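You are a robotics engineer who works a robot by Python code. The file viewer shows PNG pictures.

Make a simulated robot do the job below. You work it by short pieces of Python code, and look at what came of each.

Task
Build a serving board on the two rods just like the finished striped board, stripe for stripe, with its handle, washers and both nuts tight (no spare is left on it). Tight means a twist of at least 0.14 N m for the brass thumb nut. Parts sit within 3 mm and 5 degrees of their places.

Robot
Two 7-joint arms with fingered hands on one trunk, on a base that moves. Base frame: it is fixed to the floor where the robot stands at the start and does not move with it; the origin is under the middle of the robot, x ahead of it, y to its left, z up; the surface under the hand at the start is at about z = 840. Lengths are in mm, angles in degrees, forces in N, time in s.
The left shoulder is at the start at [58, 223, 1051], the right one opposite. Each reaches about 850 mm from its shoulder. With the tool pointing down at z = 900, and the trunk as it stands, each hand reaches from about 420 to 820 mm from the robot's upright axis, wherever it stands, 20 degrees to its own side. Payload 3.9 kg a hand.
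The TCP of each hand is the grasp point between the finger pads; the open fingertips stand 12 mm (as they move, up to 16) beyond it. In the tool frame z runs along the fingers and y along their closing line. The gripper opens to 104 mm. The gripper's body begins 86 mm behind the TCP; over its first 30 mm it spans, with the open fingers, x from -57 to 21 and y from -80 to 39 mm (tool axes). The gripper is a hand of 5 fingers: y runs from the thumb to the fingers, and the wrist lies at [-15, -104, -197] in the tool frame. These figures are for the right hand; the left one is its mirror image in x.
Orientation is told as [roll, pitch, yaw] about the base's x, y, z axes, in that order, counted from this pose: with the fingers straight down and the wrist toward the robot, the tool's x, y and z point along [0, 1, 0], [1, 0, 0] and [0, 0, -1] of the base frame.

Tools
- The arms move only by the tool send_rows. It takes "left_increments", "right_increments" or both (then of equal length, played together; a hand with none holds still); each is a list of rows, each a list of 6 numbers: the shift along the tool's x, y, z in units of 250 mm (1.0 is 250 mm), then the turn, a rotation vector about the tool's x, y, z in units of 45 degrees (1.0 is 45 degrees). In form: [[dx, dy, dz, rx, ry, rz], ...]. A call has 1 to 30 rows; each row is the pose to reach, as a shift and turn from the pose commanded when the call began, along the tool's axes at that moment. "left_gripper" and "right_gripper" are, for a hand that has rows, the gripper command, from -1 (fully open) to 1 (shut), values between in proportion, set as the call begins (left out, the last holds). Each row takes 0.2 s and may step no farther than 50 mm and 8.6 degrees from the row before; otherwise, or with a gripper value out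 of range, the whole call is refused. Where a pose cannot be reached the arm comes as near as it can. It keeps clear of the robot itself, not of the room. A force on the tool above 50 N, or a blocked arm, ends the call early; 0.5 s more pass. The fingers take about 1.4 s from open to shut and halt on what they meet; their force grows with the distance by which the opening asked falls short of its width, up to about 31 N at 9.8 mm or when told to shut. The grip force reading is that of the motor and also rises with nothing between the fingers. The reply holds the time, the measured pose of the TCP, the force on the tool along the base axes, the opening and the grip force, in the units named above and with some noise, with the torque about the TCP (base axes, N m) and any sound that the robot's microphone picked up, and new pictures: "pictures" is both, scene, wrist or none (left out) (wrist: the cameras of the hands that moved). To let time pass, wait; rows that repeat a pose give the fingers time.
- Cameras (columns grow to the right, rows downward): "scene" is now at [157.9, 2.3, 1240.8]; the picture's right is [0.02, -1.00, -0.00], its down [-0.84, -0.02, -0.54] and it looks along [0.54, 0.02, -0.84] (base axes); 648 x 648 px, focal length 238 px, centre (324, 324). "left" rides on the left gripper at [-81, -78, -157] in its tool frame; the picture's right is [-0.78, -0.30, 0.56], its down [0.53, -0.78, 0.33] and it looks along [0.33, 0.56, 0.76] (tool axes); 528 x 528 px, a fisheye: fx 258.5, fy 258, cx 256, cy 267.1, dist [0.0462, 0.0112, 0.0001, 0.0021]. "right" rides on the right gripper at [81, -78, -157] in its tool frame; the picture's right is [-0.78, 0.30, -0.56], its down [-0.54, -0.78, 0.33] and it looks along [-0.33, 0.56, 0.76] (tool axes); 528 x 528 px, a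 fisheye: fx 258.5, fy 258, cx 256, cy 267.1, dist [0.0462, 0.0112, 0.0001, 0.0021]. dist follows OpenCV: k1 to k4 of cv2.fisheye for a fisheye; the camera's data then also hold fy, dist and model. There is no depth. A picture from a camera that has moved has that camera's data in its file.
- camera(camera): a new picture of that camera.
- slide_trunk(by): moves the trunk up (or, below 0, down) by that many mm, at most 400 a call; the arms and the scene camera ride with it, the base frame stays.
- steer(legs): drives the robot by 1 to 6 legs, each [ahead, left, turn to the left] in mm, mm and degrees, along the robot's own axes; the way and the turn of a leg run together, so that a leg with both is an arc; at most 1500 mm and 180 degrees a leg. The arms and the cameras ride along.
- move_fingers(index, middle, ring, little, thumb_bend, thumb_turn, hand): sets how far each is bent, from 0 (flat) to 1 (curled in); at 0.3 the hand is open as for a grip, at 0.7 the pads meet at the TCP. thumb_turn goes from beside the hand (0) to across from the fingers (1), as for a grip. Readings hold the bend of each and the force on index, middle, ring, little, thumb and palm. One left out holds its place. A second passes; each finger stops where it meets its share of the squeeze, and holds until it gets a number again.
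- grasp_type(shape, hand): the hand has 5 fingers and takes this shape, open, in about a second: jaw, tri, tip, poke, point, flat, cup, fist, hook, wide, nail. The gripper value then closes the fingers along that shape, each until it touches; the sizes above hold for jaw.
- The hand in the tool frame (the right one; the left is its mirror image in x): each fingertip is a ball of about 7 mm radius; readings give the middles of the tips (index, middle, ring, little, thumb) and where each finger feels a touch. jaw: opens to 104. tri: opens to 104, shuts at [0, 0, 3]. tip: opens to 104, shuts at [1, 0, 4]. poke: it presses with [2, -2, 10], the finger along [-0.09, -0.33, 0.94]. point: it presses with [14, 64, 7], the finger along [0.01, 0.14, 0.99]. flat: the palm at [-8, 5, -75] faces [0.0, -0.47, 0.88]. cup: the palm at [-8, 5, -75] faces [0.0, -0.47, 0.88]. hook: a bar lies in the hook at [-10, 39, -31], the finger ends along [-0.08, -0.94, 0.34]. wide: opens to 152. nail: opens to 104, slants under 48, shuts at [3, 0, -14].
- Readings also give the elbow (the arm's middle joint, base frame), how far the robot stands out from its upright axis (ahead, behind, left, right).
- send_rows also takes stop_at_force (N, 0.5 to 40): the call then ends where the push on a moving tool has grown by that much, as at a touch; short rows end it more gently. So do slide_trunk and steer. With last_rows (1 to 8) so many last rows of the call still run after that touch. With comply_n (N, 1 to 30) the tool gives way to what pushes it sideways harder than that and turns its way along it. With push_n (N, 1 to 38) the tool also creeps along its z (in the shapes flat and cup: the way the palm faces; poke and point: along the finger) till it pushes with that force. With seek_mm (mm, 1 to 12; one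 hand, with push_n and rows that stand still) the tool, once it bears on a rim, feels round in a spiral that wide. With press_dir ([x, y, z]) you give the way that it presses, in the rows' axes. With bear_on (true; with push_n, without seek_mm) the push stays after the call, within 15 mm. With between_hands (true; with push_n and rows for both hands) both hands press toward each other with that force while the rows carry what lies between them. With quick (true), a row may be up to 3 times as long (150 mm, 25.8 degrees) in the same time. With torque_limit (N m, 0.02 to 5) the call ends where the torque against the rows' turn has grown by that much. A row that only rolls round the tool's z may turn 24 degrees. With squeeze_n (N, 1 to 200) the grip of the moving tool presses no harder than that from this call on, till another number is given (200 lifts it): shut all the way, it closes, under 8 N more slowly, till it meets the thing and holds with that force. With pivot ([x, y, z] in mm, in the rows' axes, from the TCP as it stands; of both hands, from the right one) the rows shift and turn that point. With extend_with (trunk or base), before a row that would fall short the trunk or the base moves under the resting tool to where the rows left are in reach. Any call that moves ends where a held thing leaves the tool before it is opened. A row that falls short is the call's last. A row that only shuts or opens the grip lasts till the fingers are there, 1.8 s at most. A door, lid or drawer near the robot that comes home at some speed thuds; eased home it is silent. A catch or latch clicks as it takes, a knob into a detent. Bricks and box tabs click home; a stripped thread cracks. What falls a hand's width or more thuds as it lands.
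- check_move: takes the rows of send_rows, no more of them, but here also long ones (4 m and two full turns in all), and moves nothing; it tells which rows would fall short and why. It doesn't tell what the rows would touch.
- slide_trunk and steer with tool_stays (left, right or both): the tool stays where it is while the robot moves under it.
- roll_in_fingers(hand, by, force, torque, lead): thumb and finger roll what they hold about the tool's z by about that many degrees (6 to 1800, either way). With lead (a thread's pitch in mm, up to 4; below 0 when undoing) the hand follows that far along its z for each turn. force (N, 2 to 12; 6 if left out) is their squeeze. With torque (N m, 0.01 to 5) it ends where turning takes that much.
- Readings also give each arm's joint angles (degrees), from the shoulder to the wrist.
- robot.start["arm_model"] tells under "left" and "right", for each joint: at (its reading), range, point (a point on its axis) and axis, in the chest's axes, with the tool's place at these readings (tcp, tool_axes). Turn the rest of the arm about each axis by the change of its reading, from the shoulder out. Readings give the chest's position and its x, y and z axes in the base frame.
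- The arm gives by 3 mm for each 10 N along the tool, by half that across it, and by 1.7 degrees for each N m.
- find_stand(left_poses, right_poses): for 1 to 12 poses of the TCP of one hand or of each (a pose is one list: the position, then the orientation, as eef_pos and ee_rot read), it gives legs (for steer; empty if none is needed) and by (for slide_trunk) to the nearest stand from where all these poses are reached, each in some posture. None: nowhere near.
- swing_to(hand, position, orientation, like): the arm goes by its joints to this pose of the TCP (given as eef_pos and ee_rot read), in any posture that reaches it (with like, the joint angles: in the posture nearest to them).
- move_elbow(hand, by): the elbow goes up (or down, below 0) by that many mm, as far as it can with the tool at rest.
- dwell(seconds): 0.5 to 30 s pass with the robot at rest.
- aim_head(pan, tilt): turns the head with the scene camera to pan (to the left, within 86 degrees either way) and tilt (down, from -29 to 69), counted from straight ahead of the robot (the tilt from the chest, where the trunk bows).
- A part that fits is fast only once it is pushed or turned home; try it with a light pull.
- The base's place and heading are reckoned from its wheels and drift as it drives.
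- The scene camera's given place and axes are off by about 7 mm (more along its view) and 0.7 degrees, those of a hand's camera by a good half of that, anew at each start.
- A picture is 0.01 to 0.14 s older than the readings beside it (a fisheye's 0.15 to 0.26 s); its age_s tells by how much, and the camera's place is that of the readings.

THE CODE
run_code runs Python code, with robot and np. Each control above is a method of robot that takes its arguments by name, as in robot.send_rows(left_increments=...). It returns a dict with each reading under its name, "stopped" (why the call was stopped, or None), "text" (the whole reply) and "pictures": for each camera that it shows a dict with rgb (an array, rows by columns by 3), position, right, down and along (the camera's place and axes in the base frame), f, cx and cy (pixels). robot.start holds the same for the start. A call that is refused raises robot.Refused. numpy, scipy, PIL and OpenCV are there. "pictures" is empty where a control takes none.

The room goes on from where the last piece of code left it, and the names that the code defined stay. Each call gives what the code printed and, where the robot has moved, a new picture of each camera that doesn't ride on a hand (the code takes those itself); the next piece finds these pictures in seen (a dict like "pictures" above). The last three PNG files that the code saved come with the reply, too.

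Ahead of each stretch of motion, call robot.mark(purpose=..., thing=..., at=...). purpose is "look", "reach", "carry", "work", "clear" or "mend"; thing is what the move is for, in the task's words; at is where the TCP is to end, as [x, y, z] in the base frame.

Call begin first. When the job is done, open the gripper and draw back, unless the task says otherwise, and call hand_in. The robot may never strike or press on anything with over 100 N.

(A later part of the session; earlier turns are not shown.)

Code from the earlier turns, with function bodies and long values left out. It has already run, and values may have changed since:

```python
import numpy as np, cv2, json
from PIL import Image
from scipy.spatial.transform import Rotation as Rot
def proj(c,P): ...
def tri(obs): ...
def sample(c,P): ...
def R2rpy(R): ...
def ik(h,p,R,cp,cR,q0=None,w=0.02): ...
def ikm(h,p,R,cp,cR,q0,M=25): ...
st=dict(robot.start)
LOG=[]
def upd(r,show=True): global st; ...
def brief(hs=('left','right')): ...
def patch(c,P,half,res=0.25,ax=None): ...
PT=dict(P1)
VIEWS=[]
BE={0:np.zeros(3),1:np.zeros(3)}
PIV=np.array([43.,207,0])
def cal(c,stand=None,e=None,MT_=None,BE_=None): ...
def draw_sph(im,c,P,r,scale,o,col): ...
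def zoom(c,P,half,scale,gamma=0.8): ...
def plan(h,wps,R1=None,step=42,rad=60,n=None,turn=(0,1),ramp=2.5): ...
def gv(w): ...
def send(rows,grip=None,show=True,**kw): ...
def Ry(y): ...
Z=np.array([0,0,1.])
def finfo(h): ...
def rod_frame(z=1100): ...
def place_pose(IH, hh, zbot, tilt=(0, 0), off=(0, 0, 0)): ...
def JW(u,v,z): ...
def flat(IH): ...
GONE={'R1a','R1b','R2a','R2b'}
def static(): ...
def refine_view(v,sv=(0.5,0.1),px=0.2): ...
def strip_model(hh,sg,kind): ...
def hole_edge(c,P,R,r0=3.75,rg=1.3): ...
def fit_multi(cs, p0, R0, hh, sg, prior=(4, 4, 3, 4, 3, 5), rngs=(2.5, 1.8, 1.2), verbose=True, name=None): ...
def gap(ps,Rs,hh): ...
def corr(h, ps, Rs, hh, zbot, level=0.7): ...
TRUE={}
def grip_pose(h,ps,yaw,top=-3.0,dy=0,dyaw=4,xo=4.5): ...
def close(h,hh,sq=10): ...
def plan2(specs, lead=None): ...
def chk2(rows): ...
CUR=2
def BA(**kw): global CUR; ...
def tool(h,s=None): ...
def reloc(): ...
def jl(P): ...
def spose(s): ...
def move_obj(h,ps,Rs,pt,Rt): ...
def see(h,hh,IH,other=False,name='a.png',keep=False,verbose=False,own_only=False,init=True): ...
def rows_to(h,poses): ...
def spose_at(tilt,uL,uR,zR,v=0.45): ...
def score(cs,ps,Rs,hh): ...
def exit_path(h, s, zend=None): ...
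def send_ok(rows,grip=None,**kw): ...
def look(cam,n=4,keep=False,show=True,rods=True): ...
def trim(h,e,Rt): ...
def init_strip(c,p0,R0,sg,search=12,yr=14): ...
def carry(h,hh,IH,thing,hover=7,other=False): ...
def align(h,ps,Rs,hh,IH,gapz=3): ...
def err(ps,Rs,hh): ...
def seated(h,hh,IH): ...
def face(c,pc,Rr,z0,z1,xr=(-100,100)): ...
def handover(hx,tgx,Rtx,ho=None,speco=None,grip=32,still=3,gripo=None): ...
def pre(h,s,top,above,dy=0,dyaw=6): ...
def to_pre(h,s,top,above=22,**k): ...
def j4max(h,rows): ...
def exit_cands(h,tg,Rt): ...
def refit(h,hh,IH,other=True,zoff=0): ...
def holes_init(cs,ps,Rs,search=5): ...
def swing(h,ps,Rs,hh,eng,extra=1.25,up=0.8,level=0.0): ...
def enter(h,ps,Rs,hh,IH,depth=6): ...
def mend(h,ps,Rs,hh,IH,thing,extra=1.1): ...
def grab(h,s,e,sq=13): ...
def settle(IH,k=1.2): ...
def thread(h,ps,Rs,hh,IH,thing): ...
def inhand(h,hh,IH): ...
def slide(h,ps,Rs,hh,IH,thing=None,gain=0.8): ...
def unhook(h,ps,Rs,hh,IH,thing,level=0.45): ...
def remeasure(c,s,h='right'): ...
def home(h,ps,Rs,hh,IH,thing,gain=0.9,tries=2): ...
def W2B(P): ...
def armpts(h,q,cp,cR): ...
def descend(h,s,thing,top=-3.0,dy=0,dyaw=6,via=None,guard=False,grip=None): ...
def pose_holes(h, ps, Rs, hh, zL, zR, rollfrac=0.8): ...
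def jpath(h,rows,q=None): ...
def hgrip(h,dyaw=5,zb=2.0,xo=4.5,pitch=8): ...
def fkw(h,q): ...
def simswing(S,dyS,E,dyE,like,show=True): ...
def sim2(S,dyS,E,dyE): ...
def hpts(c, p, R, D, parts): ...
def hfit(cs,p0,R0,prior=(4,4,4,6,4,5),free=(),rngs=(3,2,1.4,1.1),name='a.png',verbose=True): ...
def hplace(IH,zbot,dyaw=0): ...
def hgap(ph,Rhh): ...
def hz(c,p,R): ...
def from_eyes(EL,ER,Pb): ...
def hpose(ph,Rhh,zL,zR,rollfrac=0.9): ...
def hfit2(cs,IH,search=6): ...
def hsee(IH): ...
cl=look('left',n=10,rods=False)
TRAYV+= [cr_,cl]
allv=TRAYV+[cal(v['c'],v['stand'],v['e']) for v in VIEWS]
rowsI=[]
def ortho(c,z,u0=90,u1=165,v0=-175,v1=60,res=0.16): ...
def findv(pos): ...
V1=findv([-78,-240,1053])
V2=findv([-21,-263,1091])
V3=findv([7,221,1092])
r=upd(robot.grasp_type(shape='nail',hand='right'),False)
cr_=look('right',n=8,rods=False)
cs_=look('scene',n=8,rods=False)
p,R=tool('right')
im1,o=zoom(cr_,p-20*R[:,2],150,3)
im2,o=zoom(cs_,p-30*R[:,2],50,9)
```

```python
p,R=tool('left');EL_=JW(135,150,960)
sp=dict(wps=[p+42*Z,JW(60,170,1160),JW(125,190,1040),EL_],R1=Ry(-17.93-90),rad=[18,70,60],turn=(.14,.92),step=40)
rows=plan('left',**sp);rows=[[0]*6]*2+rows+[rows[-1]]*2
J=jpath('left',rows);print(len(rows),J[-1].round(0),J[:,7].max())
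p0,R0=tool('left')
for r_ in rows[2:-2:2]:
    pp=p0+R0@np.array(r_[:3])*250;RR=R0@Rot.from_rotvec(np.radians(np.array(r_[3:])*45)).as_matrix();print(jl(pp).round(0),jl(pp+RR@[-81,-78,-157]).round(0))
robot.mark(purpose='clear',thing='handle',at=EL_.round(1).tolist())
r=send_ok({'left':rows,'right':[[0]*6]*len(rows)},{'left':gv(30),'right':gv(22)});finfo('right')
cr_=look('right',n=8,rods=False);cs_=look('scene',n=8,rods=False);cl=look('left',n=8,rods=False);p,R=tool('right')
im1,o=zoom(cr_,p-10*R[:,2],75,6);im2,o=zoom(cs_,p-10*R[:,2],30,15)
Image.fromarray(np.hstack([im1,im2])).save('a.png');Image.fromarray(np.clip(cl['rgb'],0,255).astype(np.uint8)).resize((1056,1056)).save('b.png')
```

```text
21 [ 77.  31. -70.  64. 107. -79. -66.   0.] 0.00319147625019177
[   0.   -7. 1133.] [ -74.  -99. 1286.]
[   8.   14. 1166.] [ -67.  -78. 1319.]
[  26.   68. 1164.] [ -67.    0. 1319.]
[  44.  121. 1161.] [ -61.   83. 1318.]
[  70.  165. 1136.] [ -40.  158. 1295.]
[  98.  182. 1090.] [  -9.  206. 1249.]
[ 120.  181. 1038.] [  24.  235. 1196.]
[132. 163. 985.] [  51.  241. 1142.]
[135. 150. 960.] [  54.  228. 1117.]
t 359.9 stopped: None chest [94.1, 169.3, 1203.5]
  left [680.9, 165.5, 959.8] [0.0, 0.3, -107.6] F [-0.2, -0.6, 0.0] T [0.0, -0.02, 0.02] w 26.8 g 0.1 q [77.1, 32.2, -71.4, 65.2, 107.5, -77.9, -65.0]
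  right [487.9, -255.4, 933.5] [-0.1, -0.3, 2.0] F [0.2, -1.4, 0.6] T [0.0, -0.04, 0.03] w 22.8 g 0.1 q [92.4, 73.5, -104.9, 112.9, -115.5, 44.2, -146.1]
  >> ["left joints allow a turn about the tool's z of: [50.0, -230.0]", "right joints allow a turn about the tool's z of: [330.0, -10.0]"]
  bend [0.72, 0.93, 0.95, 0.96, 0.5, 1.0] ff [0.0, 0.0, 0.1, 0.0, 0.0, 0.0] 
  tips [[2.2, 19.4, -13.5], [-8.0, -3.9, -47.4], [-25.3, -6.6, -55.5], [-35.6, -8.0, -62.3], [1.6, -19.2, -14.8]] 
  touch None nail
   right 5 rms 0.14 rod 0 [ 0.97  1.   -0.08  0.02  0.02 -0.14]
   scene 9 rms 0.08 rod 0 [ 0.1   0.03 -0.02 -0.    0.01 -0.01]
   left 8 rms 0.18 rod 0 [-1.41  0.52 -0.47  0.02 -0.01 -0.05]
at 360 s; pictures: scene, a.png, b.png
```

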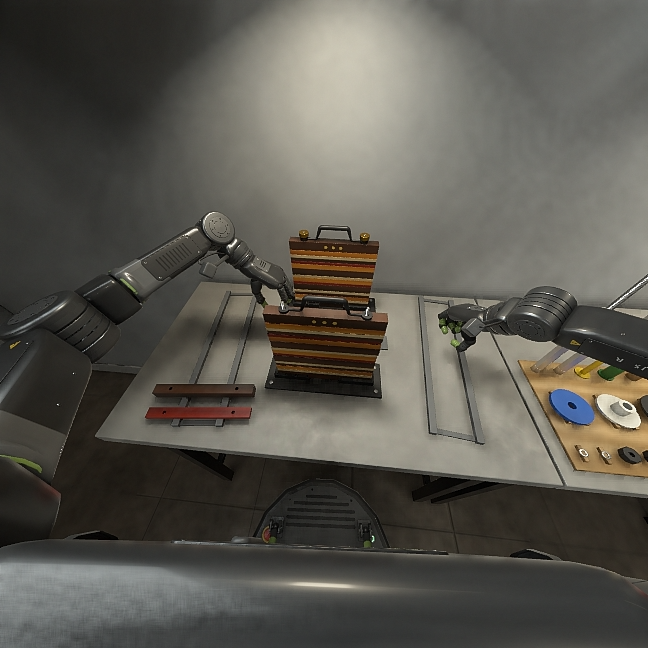

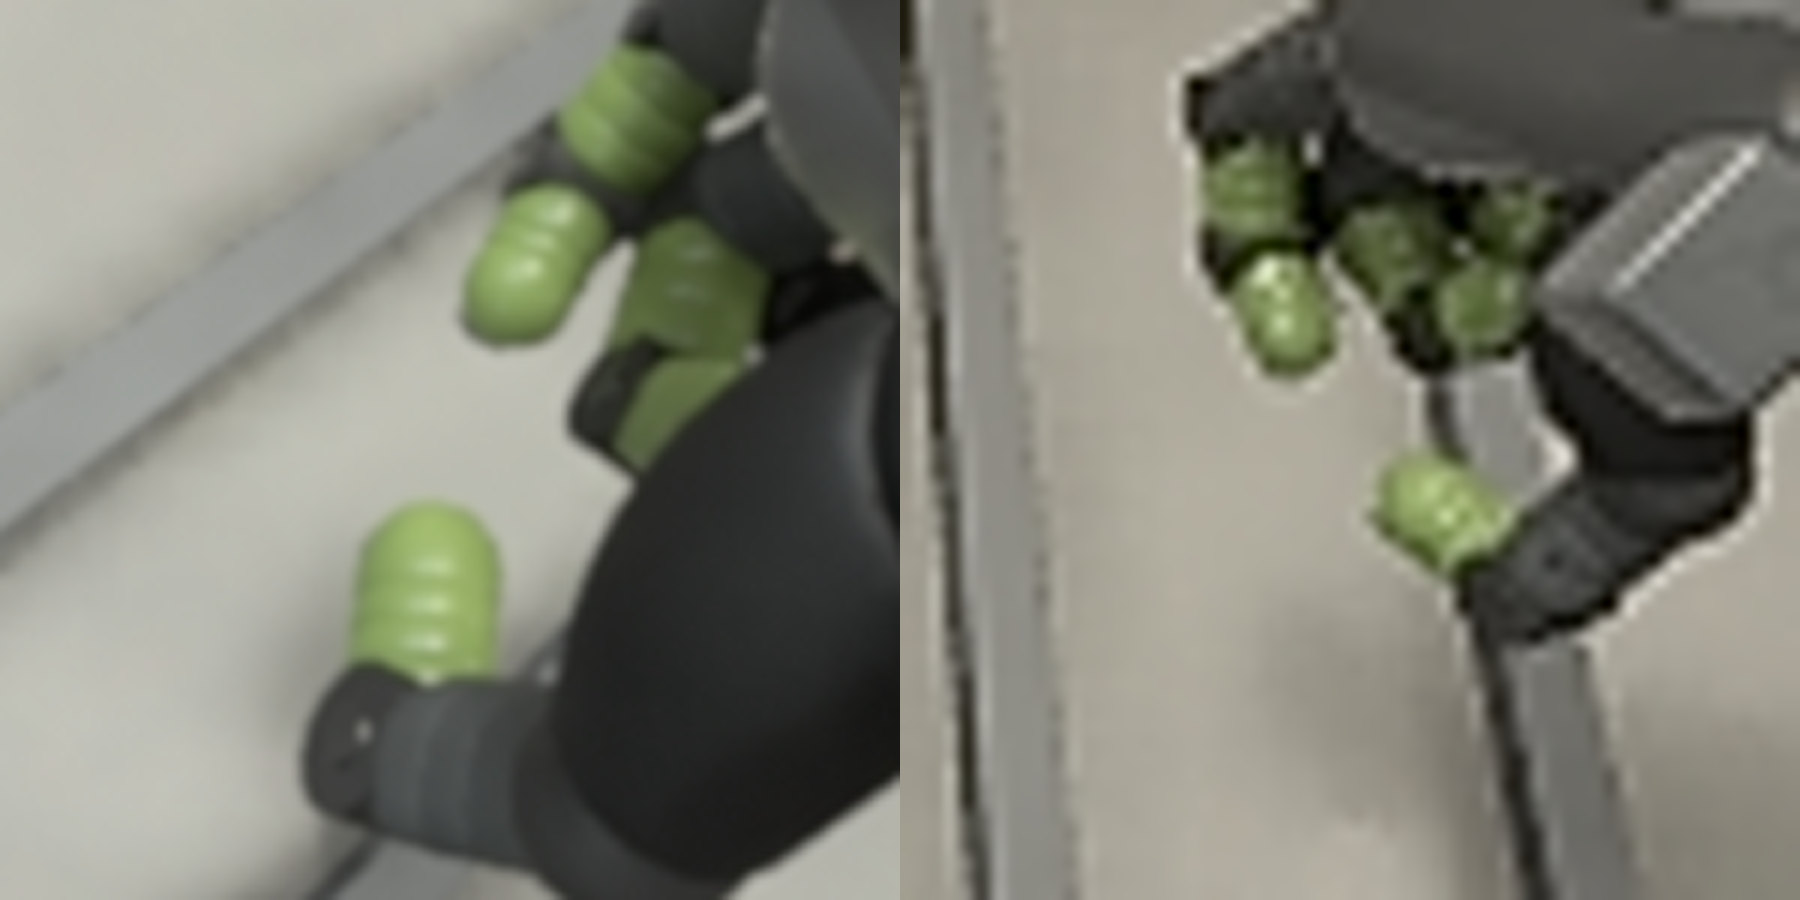

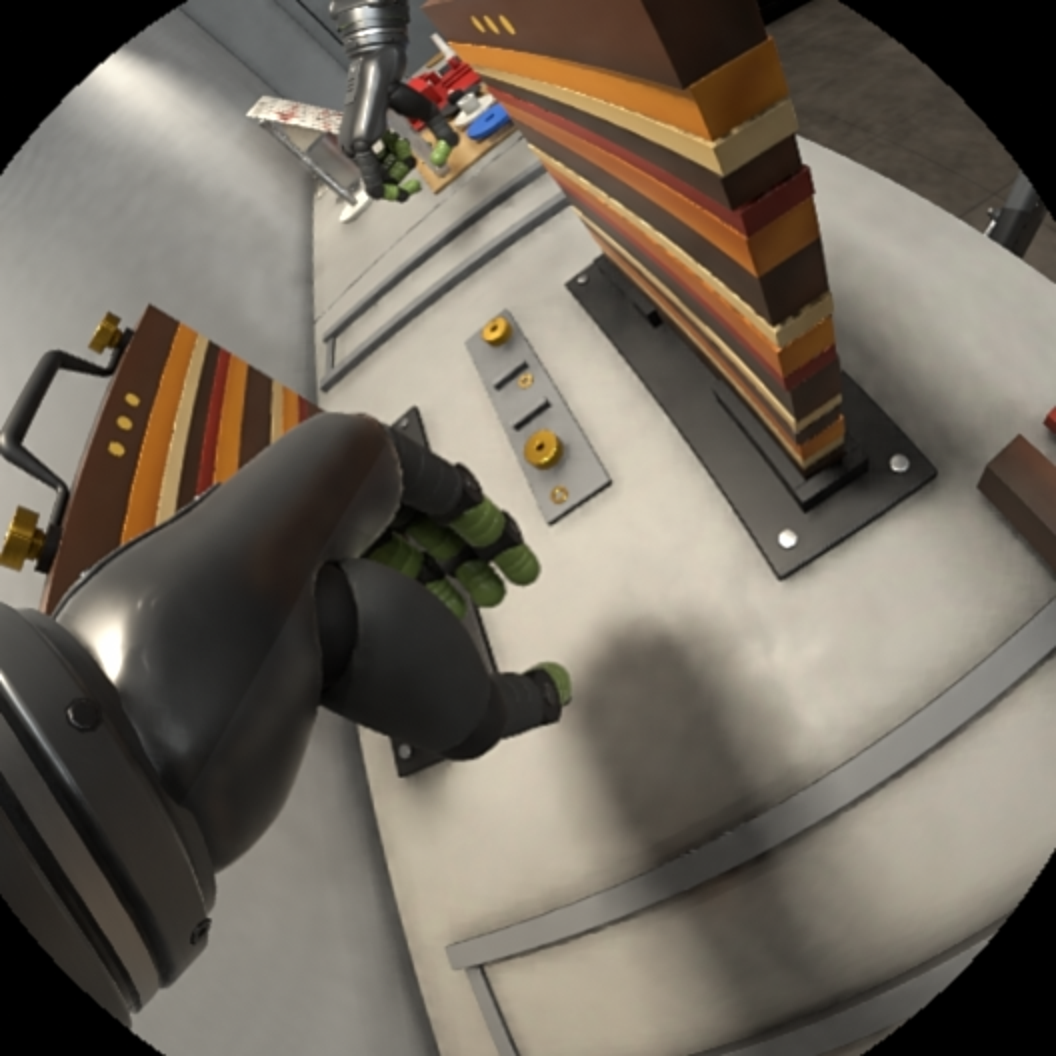

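```python
p,R=tool('right')
def side_patch(c,p,R,x=2,y0=-75,y1=75,z0=-75,z1=15,res=0.125):
    Y=np.arange(y0,y1,res);Zs=np.arange(z0,z1,res)
    G=p+x*R[:,0]+Y[None,:,None]*R[:,1]+Zs[:,None,None]*R[:,2]
    im=np.clip(sample(c,G),0,255).astype(np.uint8).copy()
    for y in range(y0+5,y1,10): cv2.line(im,(int((y-y0)/res),0),(int((y-y0)/res),im.shape[0]),(255,0,0) if y else (0,0,255),1);cv2.putText(im,str(y),(int((y-y0)/res)+2,12),0,.4,(255,0,0))
    for z in range(z0+5,z1,10): cv2.line(im,(0,int((z-z0)/res)),(im.shape[1],int((z-z0)/res)),(255,0,0) if z else (0,0,255),1);cv2.putText(im,str(z),(2,int((z-z0)/res)-2),0,.4,(255,0,0))
    return im
print([R.T@(c['position']-p) for c in (cl,cs_,cr_)])
Image.fromarray(np.vstack([side_patch(cl,p,R),side_patch(cr_,p,R)])).save('a.png')
```

```text
[array([ 506.82,  166.15, -176.97]), array([ 399.19, -274.86, -483.33]), array([  77.37,  -77.82, -158.15])]
at 360 s; pictures: a.png
```

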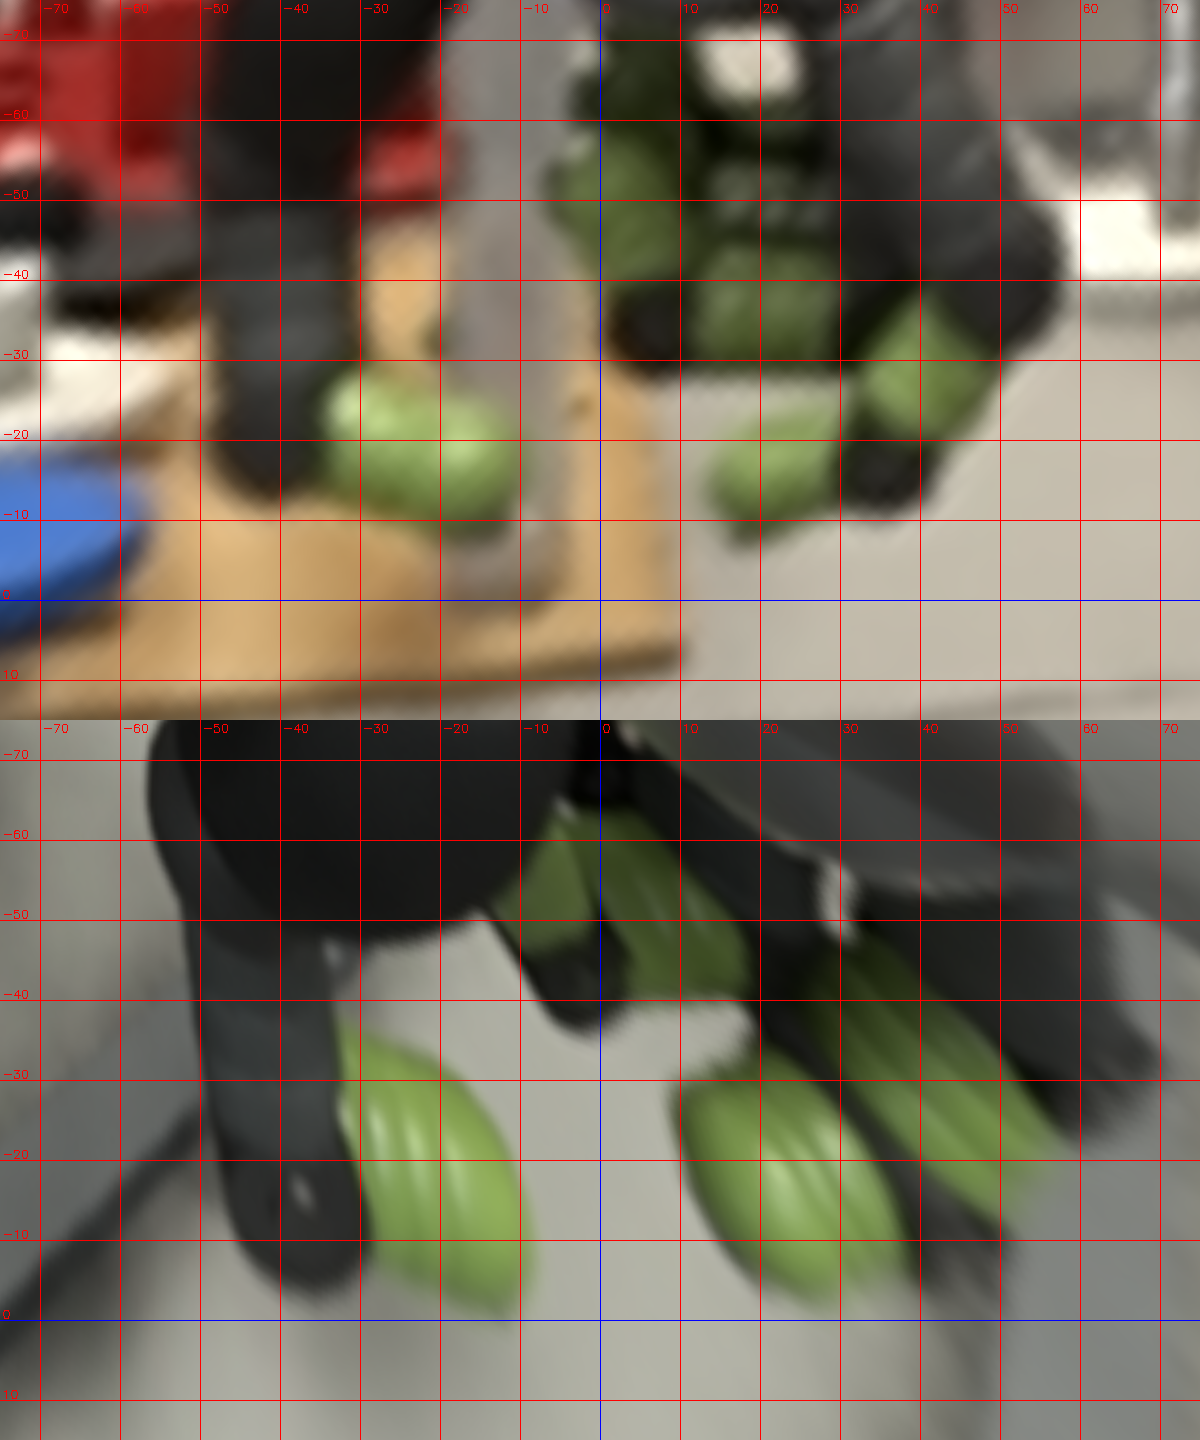

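```python
TRAYV.append(cl)
cp=np.array(st['chest position']);cR=np.array(st['chest axes']).T;q0=np.array(st['right_joint angles']);S=tool('right',st)[0]
def sim3(E,dyE,l2):
    qe,e2=ik('right',E,Ry(-17.93+dyE),cp,cR,l2);dev=0;P=[]
    for f in np.linspace(0,1,15):
        p,R,pts=fkw('right',q0+(qe-q0)*f);d=(E-S)/np.linalg.norm(E-S);t=np.clip((p-S)@d,0,np.linalg.norm(E-S));dev=max(dev,np.linalg.norm(p-S-d*t));P.append(np.r_[jl(p),jl(p+R@[81,-78,-157])])
    return dev,e2,qe,np.array(P)
l2=q0.copy();l2[4]+=180;l2[5]*=-1;l2[6]+=180
for E,dy in ((JW(130,-285,1000),35),(JW(140,-275,990),45),(JW(140,-270,1000),55),(JW(135,-260,1000),70),(JW(130,-250,1000),90)):
    dev,e2,qe,P=sim3(E,dy,l2);print(dy,round(dev),round(e2,1),qe.round(0),P.min(0).round(0),P.max(0).round(0))
Hh=JW(119.5,-137,880)
print(ikm('right',Hh,Ry(-17.93+90),cp,cR,qe))
```

```text
35 191 0.0 [ 96.  65. -97.  99.  90. -50.   3.] [  74. -338.  935.  -22. -410. 1074.] [ 246. -173. 1167.  118. -250. 1209.]
45 198 0.0 [ 91.  62. -93.  93.  98. -51. -14.] [  75. -342.  935.  -22. -417. 1067.] [ 263. -173. 1163.  128. -250. 1209.]
55 209 0.0 [ 89.  60. -88.  88. 105. -57. -28.] [  77. -355.  935.  -22. -427. 1076.] [ 277. -175. 1176.  134. -250. 1217.]
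70 230 0.0 [ 85.  57. -82.  83. 112. -65. -46.] [  80. -366.  935.  -22. -436. 1081.] [ 293. -177. 1182.  141. -250. 1224.]
90 261 0.0 [ 83.  50. -77.  73. 116. -79. -66.] [  80. -384.  935.  -22. -443. 1091.] [ 313. -179. 1190.  151. -250. 1236.]
(array([ 72.56,  39.12, -82.01,  75.72, 108.74, -61.  , -60.32]), np.float64(0.0001475658493690115), np.float64(53.99564332782152), np.int64(6))
at 360 s; pictures: none, as the robot has not moved
```

```python
print(BE[CUR],PIV)
def W2Bpose(P,R):
    b=BE[CUR];Rz=Rot.from_euler('z',b[2],degrees=True).as_matrix();return Rz.T@(P-PIV-[b[0],b[1],0])+PIV,Rz.T@R
done=False
for E,dy in ((JW(140,-275,990),45),(JW(130,-285,1000),35)):
    dev,e2,qe,P=sim3(E,dy,l2)
    try:
        robot.mark(purpose='reach',thing='washer (right)',at=E.round(1).tolist())
        r=upd(robot.swing_to(hand='right',position=E.round(1).tolist(),orientation=[0,0,round(-17.93+dy,1)],like=qe.round(1).tolist()),False);done=True;break
    except robot.Refused as ex: print('refused',ex)
brief(['right']);print(st.get('stopped'))
```

```text
[-0.83  0.61 -0.16] [ 43. 207.   0.]
t 365.7 stopped: None chest [94.1, 169.1, 1202.2]
  right [554.4, -242.8, 990.6] [-0.1, 0.2, 27.4] F [-0.6, -0.7, -0.2] T [0.0, 0.01, -0.03] w 22.9 g 0.1 q [87.0, 62.2, -86.4, 93.1, 95.9, -53.9, -13.5]
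None
at 366 s; pictures: scene
```

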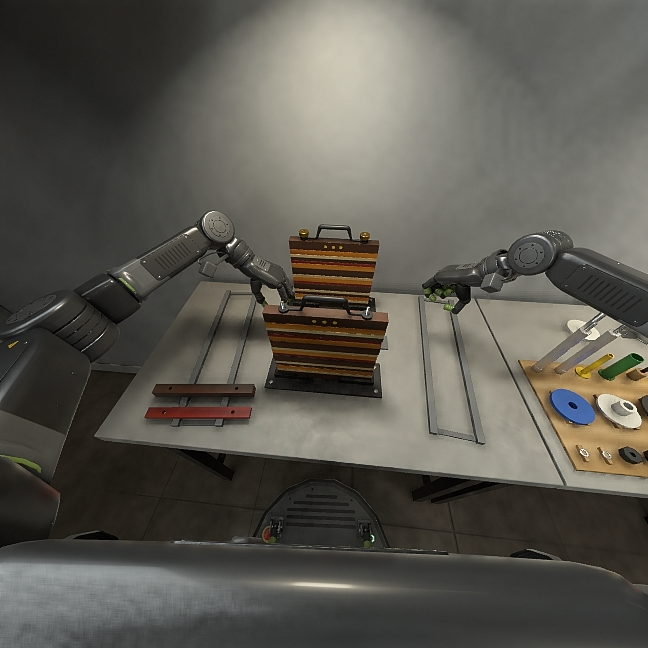

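```python
def ring(c,P,search=5,ax=None,Ro=6.0,Ri=3.2):
    res=0.2;im,G=patch(c,P,search+8,res,ax);g=((im[...,0]-im[...,2])/(im.sum(2)/3+20)).astype(np.float32)
    n=int(8/res);yy,xx=np.mgrid[-n:n+1,-n:n+1]*res;rr=np.hypot(xx,yy)
    T=(np.clip((Ro-rr)/1.2+.5,0,1)*np.clip((rr-Ri)/1.2+.5,0,1)).astype(np.float32)
    k=cv2.matchTemplate(g,T,cv2.TM_CCOEFF_NORMED);i,j=np.unravel_index(np.argmax(k),k.shape)
    if i in(0,k.shape[0]-1) or j in (0,k.shape[1]-1): return None,0
    di=(k[i-1,j]-k[i+1,j])/(2*(k[i-1,j]-2*k[i,j]+k[i+1,j]));dj=(k[i,j-1]-k[i,j+1])/(2*(k[i,j-1]-2*k[i,j]+k[i,j+1]))
    Q=G[i+n,j+n]+di*(G[1,0]-G[0,0])+dj*(G[0,1]-G[0,0]);return Q,float(k[i,j])
cr_=look('right',n=8,rods=False);cl=look('left',n=8,rods=False)
WP={}
for k in ('wL','wR'):
    ob=[]
    for c in allv+[cl,cr_]:
        uv=proj(c,PT[k])[0]
        if 15<uv.min() and uv.max()<c['rgb'].shape[0]-15 and (PT[k]-c['position'])@c['along']>0 and np.linalg.norm(c['position']-PT[k])<430:
            Q,s=ring(c,np.r_[PT[k][:2],848.3])
            if s>0.75: ob.append((c,proj(c,Q)[0]));print(k,c['cam'],jl(c['position']).round(0),jl(Q),round(s,2))
    WP[k]=tri(ob);print(k,jl(WP[k]))
```

```text
right 7 rms 0.20 rod 0 [ 1.27  2.34 -0.76 -0.07  0.06  0.07]
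   left 7 rms 0.26 rod 0 [-1.62  1.42  0.51  0.06  0.   -0.03]
wL right [ -86.   73. 1040.] [135.41  29.54 848.3 ] 0.81
wL left [   7.  221. 1092.] [134.88  29.51 848.3 ] 0.9
wL left [  63.  225. 1109.] [135.26  29.17 848.3 ] 0.86
wL [134.98  29.58 848.61]
wR right [ -78. -240. 1053.] [119.81 -78.4  848.3 ] 0.85
wR right [ -21. -263. 1091.] [119.3 -78.5 848.3] 0.84
wR left [-162.    9. 1117.] [119.86 -79.01 848.3 ] 0.83
wR right [  29. -278. 1149.] [119.32 -78.61 848.3 ] 0.79
wR [119.16 -78.87 848.84]
at 366 s; pictures: none, as the robot has not moved
```

```python
JY=-17.93
def Rx(a): return Rot.from_euler('x',a,degrees=True).as_matrix()
Rd=Ry(JY+92)@Rx(3);TIP=np.array([0.7,58.4,3.5])
WR=np.r_[WP['wR'][:2],848.7]
Hh=WR+(7+10)*Z-Rd@TIP
rows=plan('right',[Hh+45*Z+Ry(JY)[:,0]*-12,Hh],Rd,rad=35,turn=(0,.75),step=34);rows+=[rows[-1]]*3
print(jpath('right',rows)[-1].round(0),len(rows))
robot.mark(purpose='reach',thing='washer (right)',at=(Hh-10*Z).round(1).tolist())
r=send_ok({'right':rows},{'right':-1});finfo('right')
cr_=look('right',n=8,rods=False);cl=look('left',n=8,rods=False);p,R=tool('right')
tip=p+R@np.array(st['right_fingertips'][0]);print('tip',jl(tip),'washer',jl(WR))
ims=[]
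for c in (cr_,cl):
    im,o=zoom(c,WR+5*Z,55,8);draw_sph(im,c,tip,7,8,o,(255,0,255));ims.append(im)
Image.fromarray(np.hstack(ims)).save('a.png');Image.fromarray(np.hstack([np.clip(c['rgb'],0,255).astype(np.uint8) for c in (cr_,cl)])).save('b.png')
```

```text
[ 75.  36. -86.  73. 109. -62. -61.   0.] 14
t 369.3 stopped: None chest [94.5, 169.9, 1202.2]
  right [581.5, -103.4, 872.7] [-0.1, 2.5, 73.9] F [0.1, 0.2, 0.5] T [0.01, -0.04, 0.01] w 94.8 g 0.2 q [75.2, 37.4, -86.2, 74.6, 109.0, -60.9, -60.7]
  >> ["right joints allow a turn about the tool's z of: [220.0, -110.0]"]
  bend [0.33, 0.93, 0.95, 0.96, 0.33, 0.98] ff [0.0, 0.0, 0.0, 0.0, 0.0, 0.0] 
  tips [[0.2, 53.8, 3.6], [-8.0, -3.9, -47.4], [-25.3, -6.6, -55.5], [-35.6, -8.0, -62.3], [-0.7, -60.4, 2.3]] 
  touch None nail
   right 4 rms 0.12 rod 0 [-1.48  1.91 -1.31  0.03 -0.04 -0.05]
   left 8 rms 0.24 rod 0 [-1.17  1.21  0.24  0.02 -0.01 -0.03]
tip [119.62 -83.27 866.37] washer [119.16 -78.87 848.7 ]
at 370 s; pictures: scene, a.png, b.png
```

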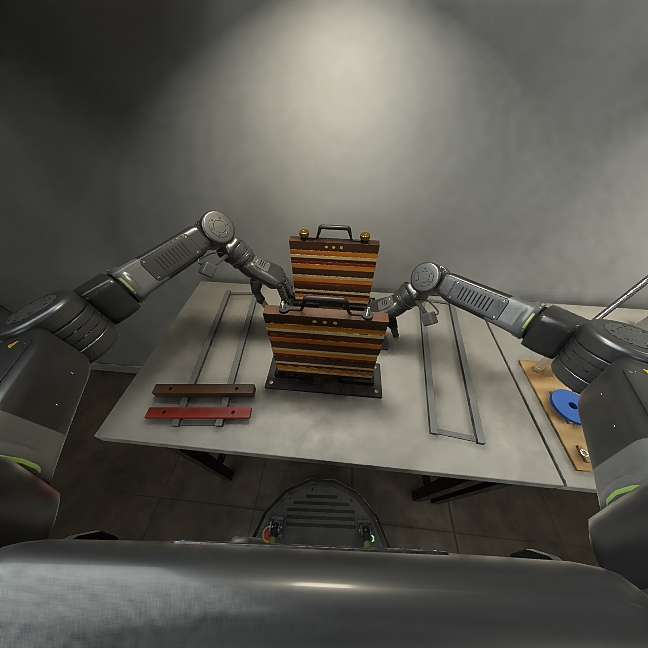

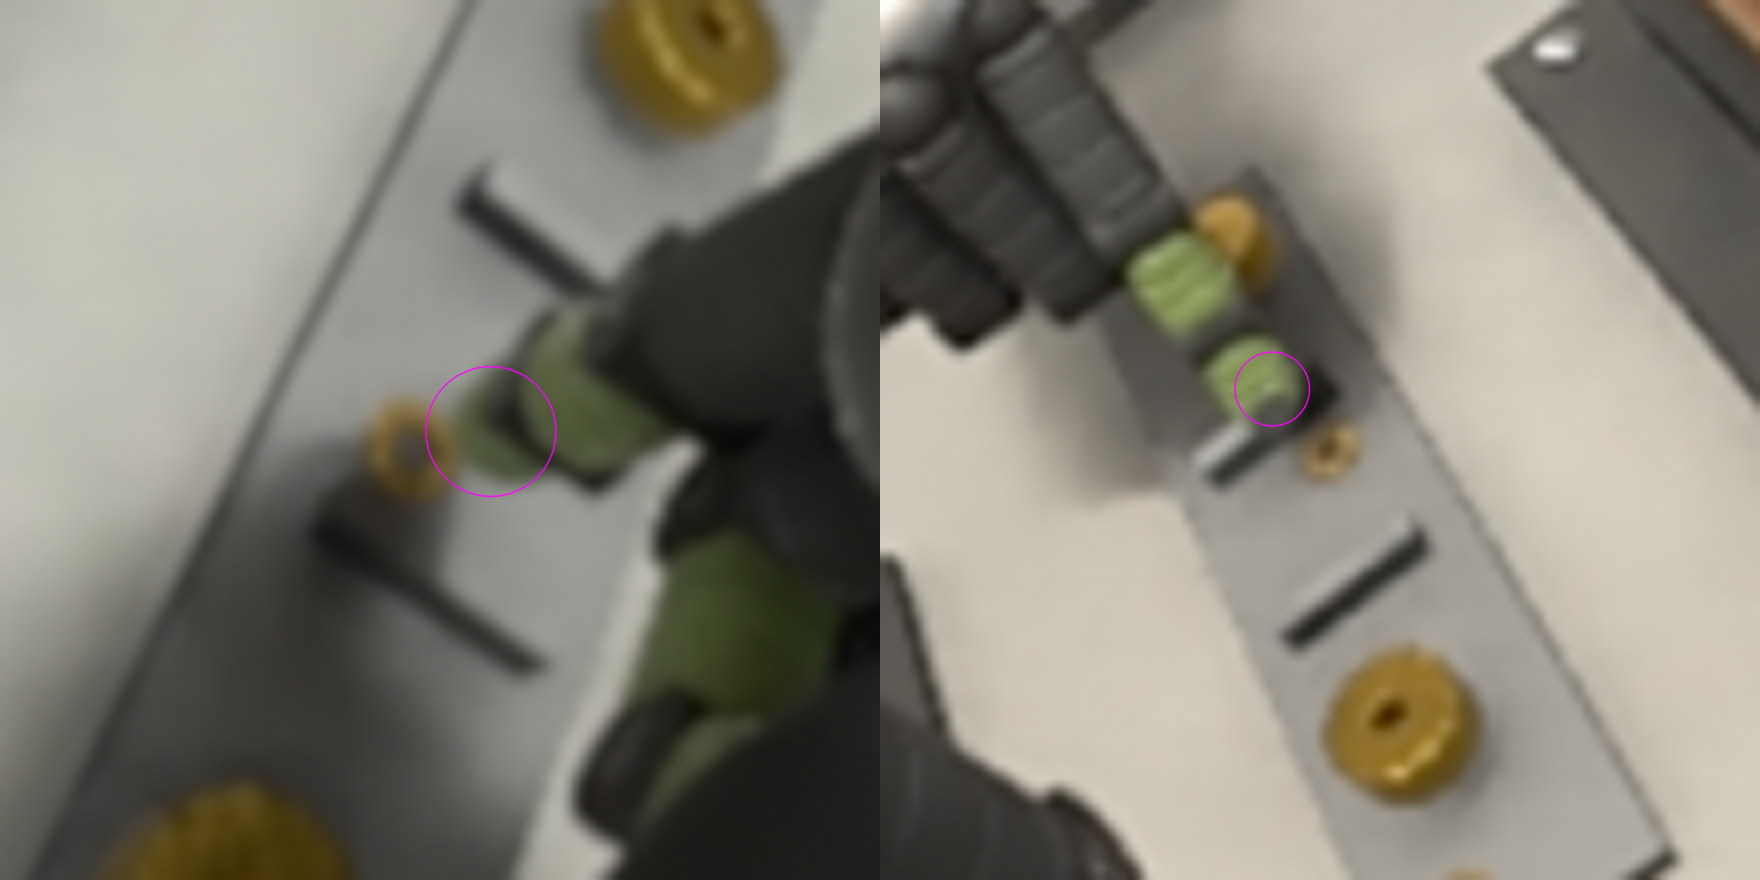

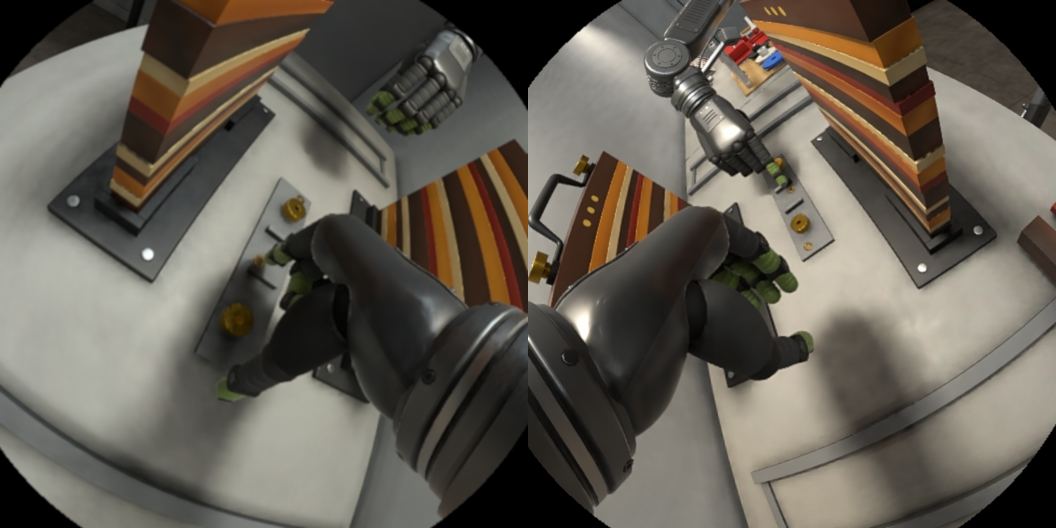

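```python
Rj=Ry(JY);U_=Rj[:,1];V_=Rj[:,0]
tipc=tip+2.2*U_+0.5*V_
d=WR-tipc;d[2]=0;print(d@U_,d@V_)
rows=rows_to('right',[(p+d*.6-2.5*Z,R),(p+d-5.5*Z,R)]+[(p+d-z*Z,R) for z in (8.5,11,13.5,16)])
robot.mark(purpose='work',thing='washer (right)',at=(p+d-11*Z).round(1).tolist())
r=send({'right':rows},stop_at_force=2.0);finfo('right')
cr_=look('right',n=8,rods=False);cl=look('left',n=8,rods=False,show=False);p,R=tool('right')
tip=p+R@np.array(st['right_fingertips'][0]);print('tip',jl(tip),'washer',jl(WR))
def two(P,half=45,sc=9,name='a.png',marks=()):
    ims=[]
    for c in (cr_,cl):
        im,o=zoom(c,P,half,sc)
        for Q,rr in marks: draw_sph(im,c,Q,rr,sc,o,(255,0,255))
        ims.append(im)
    Image.fromarray(np.hstack(ims)).save(name)
two(WR+3*Z)
```

```text
-2.6612775541004474 3.896145297060084
t 372.0 stopped: stopped in row 6 (right hand): the force on the tool changed by as much as was asked; the commanded pose now lies on the row's line, as far along as the tool got chest [95.9, 169.4, 1202.7]
  right [580.3, -99.7, 859.2] [-0.1, 2.5, 73.9] F [0.5, 0.1, -0.1] T [0.02, 0.03, -0.03] w 99.1 g 0.0 q [74.5, 36.8, -87.8, 73.9, 109.5, -59.0, -61.6]
  >> ["right joints allow a turn about the tool's z of: [220.0, -110.0]", "stopped in row 6 (right hand): the force on the tool changed by as much as was asked; the commanded pose now lies on the row's line, as far along as the tool got"]
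  bend [0.29, 0.93, 0.95, 0.96, 0.33, 0.98] ff [0.0, 0.0, 0.1, 0.0, 0.0, 0.0] 
  tips [[1.3, 59.9, 2.0], [-8.0, -3.9, -47.4], [-25.3, -6.6, -55.5], [-35.6, -8.0, -62.3], [-0.7, -60.4, 2.3]] 
  touch None nail
   right 4 rms 0.24 rod 0 [-1.37  2.69 -1.17  0.11 -0.05 -0.05]
tip [116.4  -74.26 853.99] washer [119.16 -78.87 848.7 ]
at 372 s; pictures: scene, a.png
```

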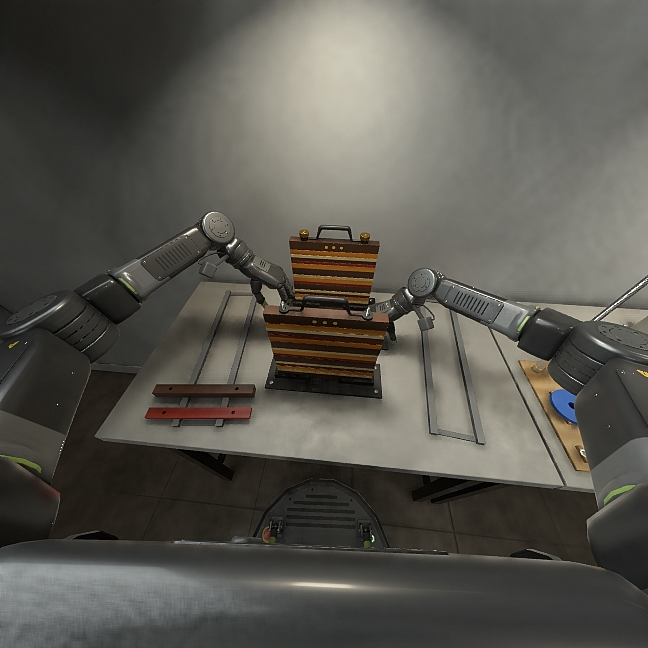

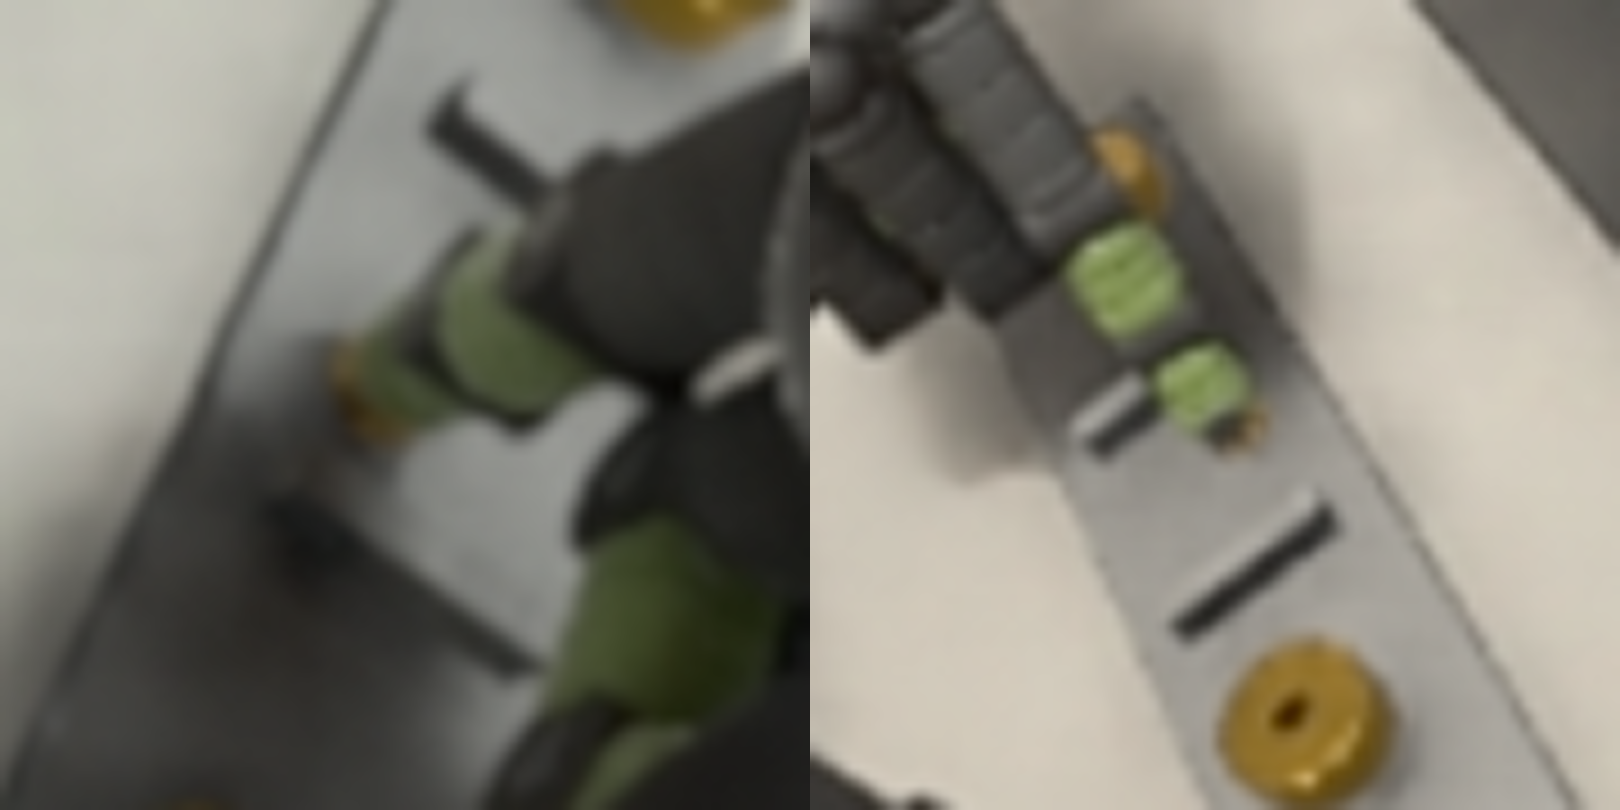

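```python
import inspect
cr_=look('right',4);cl=look('left',4)
p,R=tool('right');print(p,jl(p),R2rpy(R));finfo('right')
print(st['text'])
two(WR,half=40,sc=8)
print(jl(WR))
tips=np.array(st['right_fingertips']);print([jl(p+R@t) for t in tips])
Image.fromarray(np.hstack([cr_['rgb'],cl['rgb']]).astype(np.uint8)).save('b.png')
```

```text
right 4 rms 0.24 rod 0 [-1.37  2.7  -1.16  0.11 -0.05 -0.05]
   left 7 rms 0.16 rod 0 [-0.97  1.04  0.3  -0.05 -0.08 -0.05]
[ 577.51 -103.3   858.55] [ 119.56 -133.95  858.55] [-0.05  2.45 73.86]
  bend [0.29, 0.93, 0.95, 0.96, 0.33, 0.98] ff [0.0, 0.0, 0.1, 0.0, 0.0, 0.0] 
  tips [[1.3, 59.9, 2.0], [-8.0, -3.9, -47.4], [-25.3, -6.6, -55.5], [-35.6, -8.0, -62.3], [-0.7, -60.4, 2.3]] 
  touch None nail
time: 372.0
left_eef_pos: [681.6, 166.0, 960.1]
left_ee_rot: [0.0, 0.2, -107.6]
left_wrist_force: [-1.0, 0.3, 0.2]
left_torque: [-0.01, -0.01, -0.01]
left_gripper_width: 26.8
left_gripper_force: 0.0
left_shape: jaw
left_bend: [0.58, 0.58, 0.58, 0.58, 0.6, 1.0]
left_finger forces: [0.1, 0.0, 0.1, 0.1, 0.0, 0.1]
left_fingertips: [[-5.0, 22.2, 4.6], [10.8, 21.4, 3.7], [26.7, 21.2, -0.3], [42.3, 25.2, -12.2], [0.5, -23.3, 2.5]]
left_joint angles: [77.2, 32.4, -71.6, 65.6, 107.7, -77.8, -64.8]
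left_elbow: [496.3, 462.1, 1138.3]
right_eef_pos: [580.3, -99.7, 859.2]
right_ee_rot: [-0.1, 2.5, 73.9]
right_wrist_force: [0.5, 0.1, -0.1]
right_torque: [0.02, 0.03, -0.03]
right_gripper_width: 99.1
right_gripper_force: 0.0
right_shape: nail
right_bend: [0.29, 0.93, 0.95, 0.96, 0.33, 0.98]
right_finger forces: [0.0, 0.0, 0.1, 0.0, 0.0, 0.0]
right_fingertips: [[1.3, 59.9, 2.0], [-8.0, -3.9, -47.4], [-25.3, -6.6, -55.5], [-35.6, -8.0, -62.3], [-0.7, -60.4, 2.3]]
right_joint angles: [74.5, 36.8, -87.8, 73.9, 109.5, -59.0, -61.6]
right_elbow: [285.8, -295.5, 1123.5]
right joints allow a turn about the tool's z of: [220.0, -110.0]
trunk travel left (down, up): [-317.0, 74.0]
robot x, y, heading: [115.8, 166.3, -14.4]
stands out: [619.0, 356.0, 458.0, 471.0]
chest position: [95.9, 169.4, 1202.7]
chest axes: [[0.9685, -0.2478, -0.0238], [0.2478, 0.9688, 0.0], [0.0231, -0.0059, 0.9997]]
head pan, tilt: [1.4, 47.4]
stopped in row 6 (right hand): the force on the tool changed by as much as was asked; the commanded pose now lies on the row's line, as far along as the tool got
[119.16 -78.87 848.7 ]
[array([116.4 , -74.26, 853.99]), array([ 127.57, -135.57,  906.08]), array([ 144.93, -137.38,  914.3 ]), array([ 155.26, -138.16,  921.17]), array([ 122.14, -194.34,  858.84])]
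at 372 s; pictures: a.png, b.png
```

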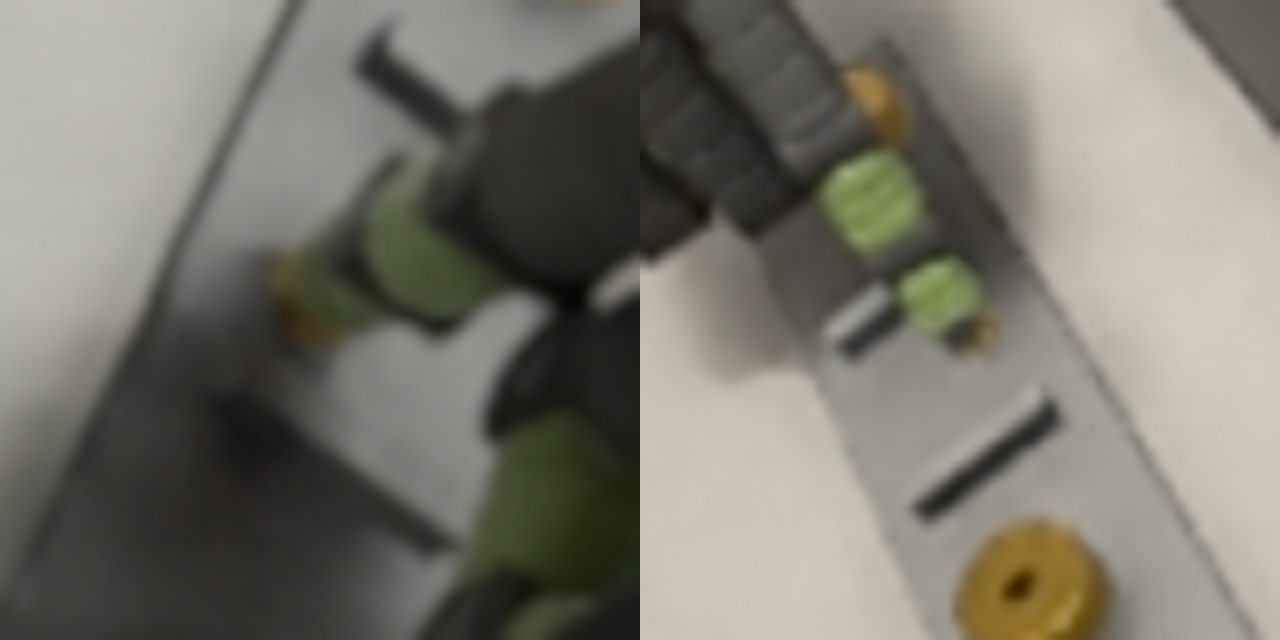

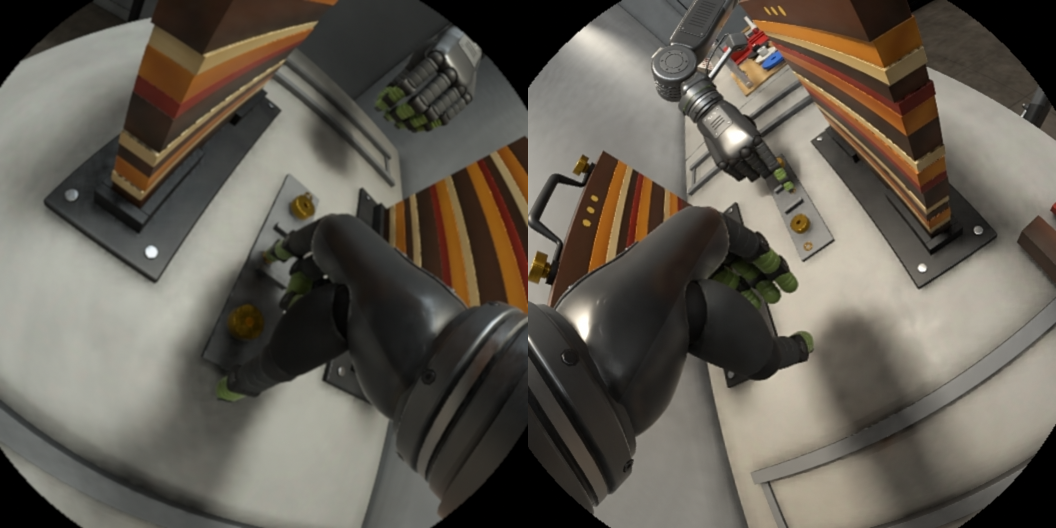

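```python
p,R=tool('right');tips=np.array(st['right_fingertips'])
TRUE.pop('right',None);p0,R0=tool('right');print('raw',jl(p0),jl(p0+R0@tips[0]),'vis',jl(p+R@tips[0]))
two(WR,half=18,sc=18,marks=[(p0+R0@tips[0],7),(WR,6)])
print(len(LOG),{k:(v[0],jl(v[1])) for k,v in TRUE.items()})
print(GONE)
for k in PT:
    j=jl(PT[k])
    if 60<j[0]<300: print(k,j)
```

```text
raw [ 119.77 -131.04  859.2 ] [116.74 -71.35 854.59] vis [116.4  -74.26 853.99]
178 {'left': (178, array([136.82, 153.34, 960.14]))}
{'R9b', 'L3b', 'L4b', 'R2a', 'L8b', 'R8b', 'R1b', 'R2b', 'R5a', 'L8a', 'R7b', 'R3a', 'hL', 'R4b', 'L5a', 'hR', 'R8a', 'L7a', 'L7b', 'R1a', 'L5b', 'R9a', 'L4a', 'R3b', 'L3a', 'R4a', 'R7a', 'L6a', 'L6b', 'R5b', 'R6b', 'R6a'}
L5b [ 82.92 221.2  877.34]
L6b [134.79 226.07 868.38]
L7a [224.22 395.25 864.27]
L7b [238.41 235.81 864.26]
L8a [274.87 399.84 864.51]
L8b [289.72 240.55 864.54]
R4a [  60.35 -250.26  877.7 ]
R5a [ 112.02 -256.06  862.86]
R6a [ 163.46 -261.95  862.76]
R7a [ 215.19 -267.94  862.61]
R8a [ 267.1  -273.87  869.01]
nL [128.79  -2.44 861.41]
nR [ 118.41 -142.58  861.12]
wL [135.07  29.77 848.89]
wR [118.93 -78.73 849.12]
d1 [ 258.46   19.71 1072.68]
d2 [ 258.46   -0.27 1072.68]
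d3 [ 258.34  -20.29 1072.68]
mNL [234.2  134.65 851.18]
mNR [ 234.07 -134.86  851.59]
mnL [ 269.46   80.08 1108.03]
mnR [ 268.88  -79.7  1107.87]
mTL [ 259.92  118.58 1084.78]
mTR [ 257.99 -119.86 1085.85]
L5a [ 68.11 380.5  877.35]
L6a [119.77 385.33 868.36]
R5b [  93.54 -414.94  862.86]
R6b [ 145.01 -420.95  862.78]
R7b [ 196.64 -426.88  862.66]
R8b [ 248.38 -432.76  868.89]
at 372 s; pictures: a.png
```

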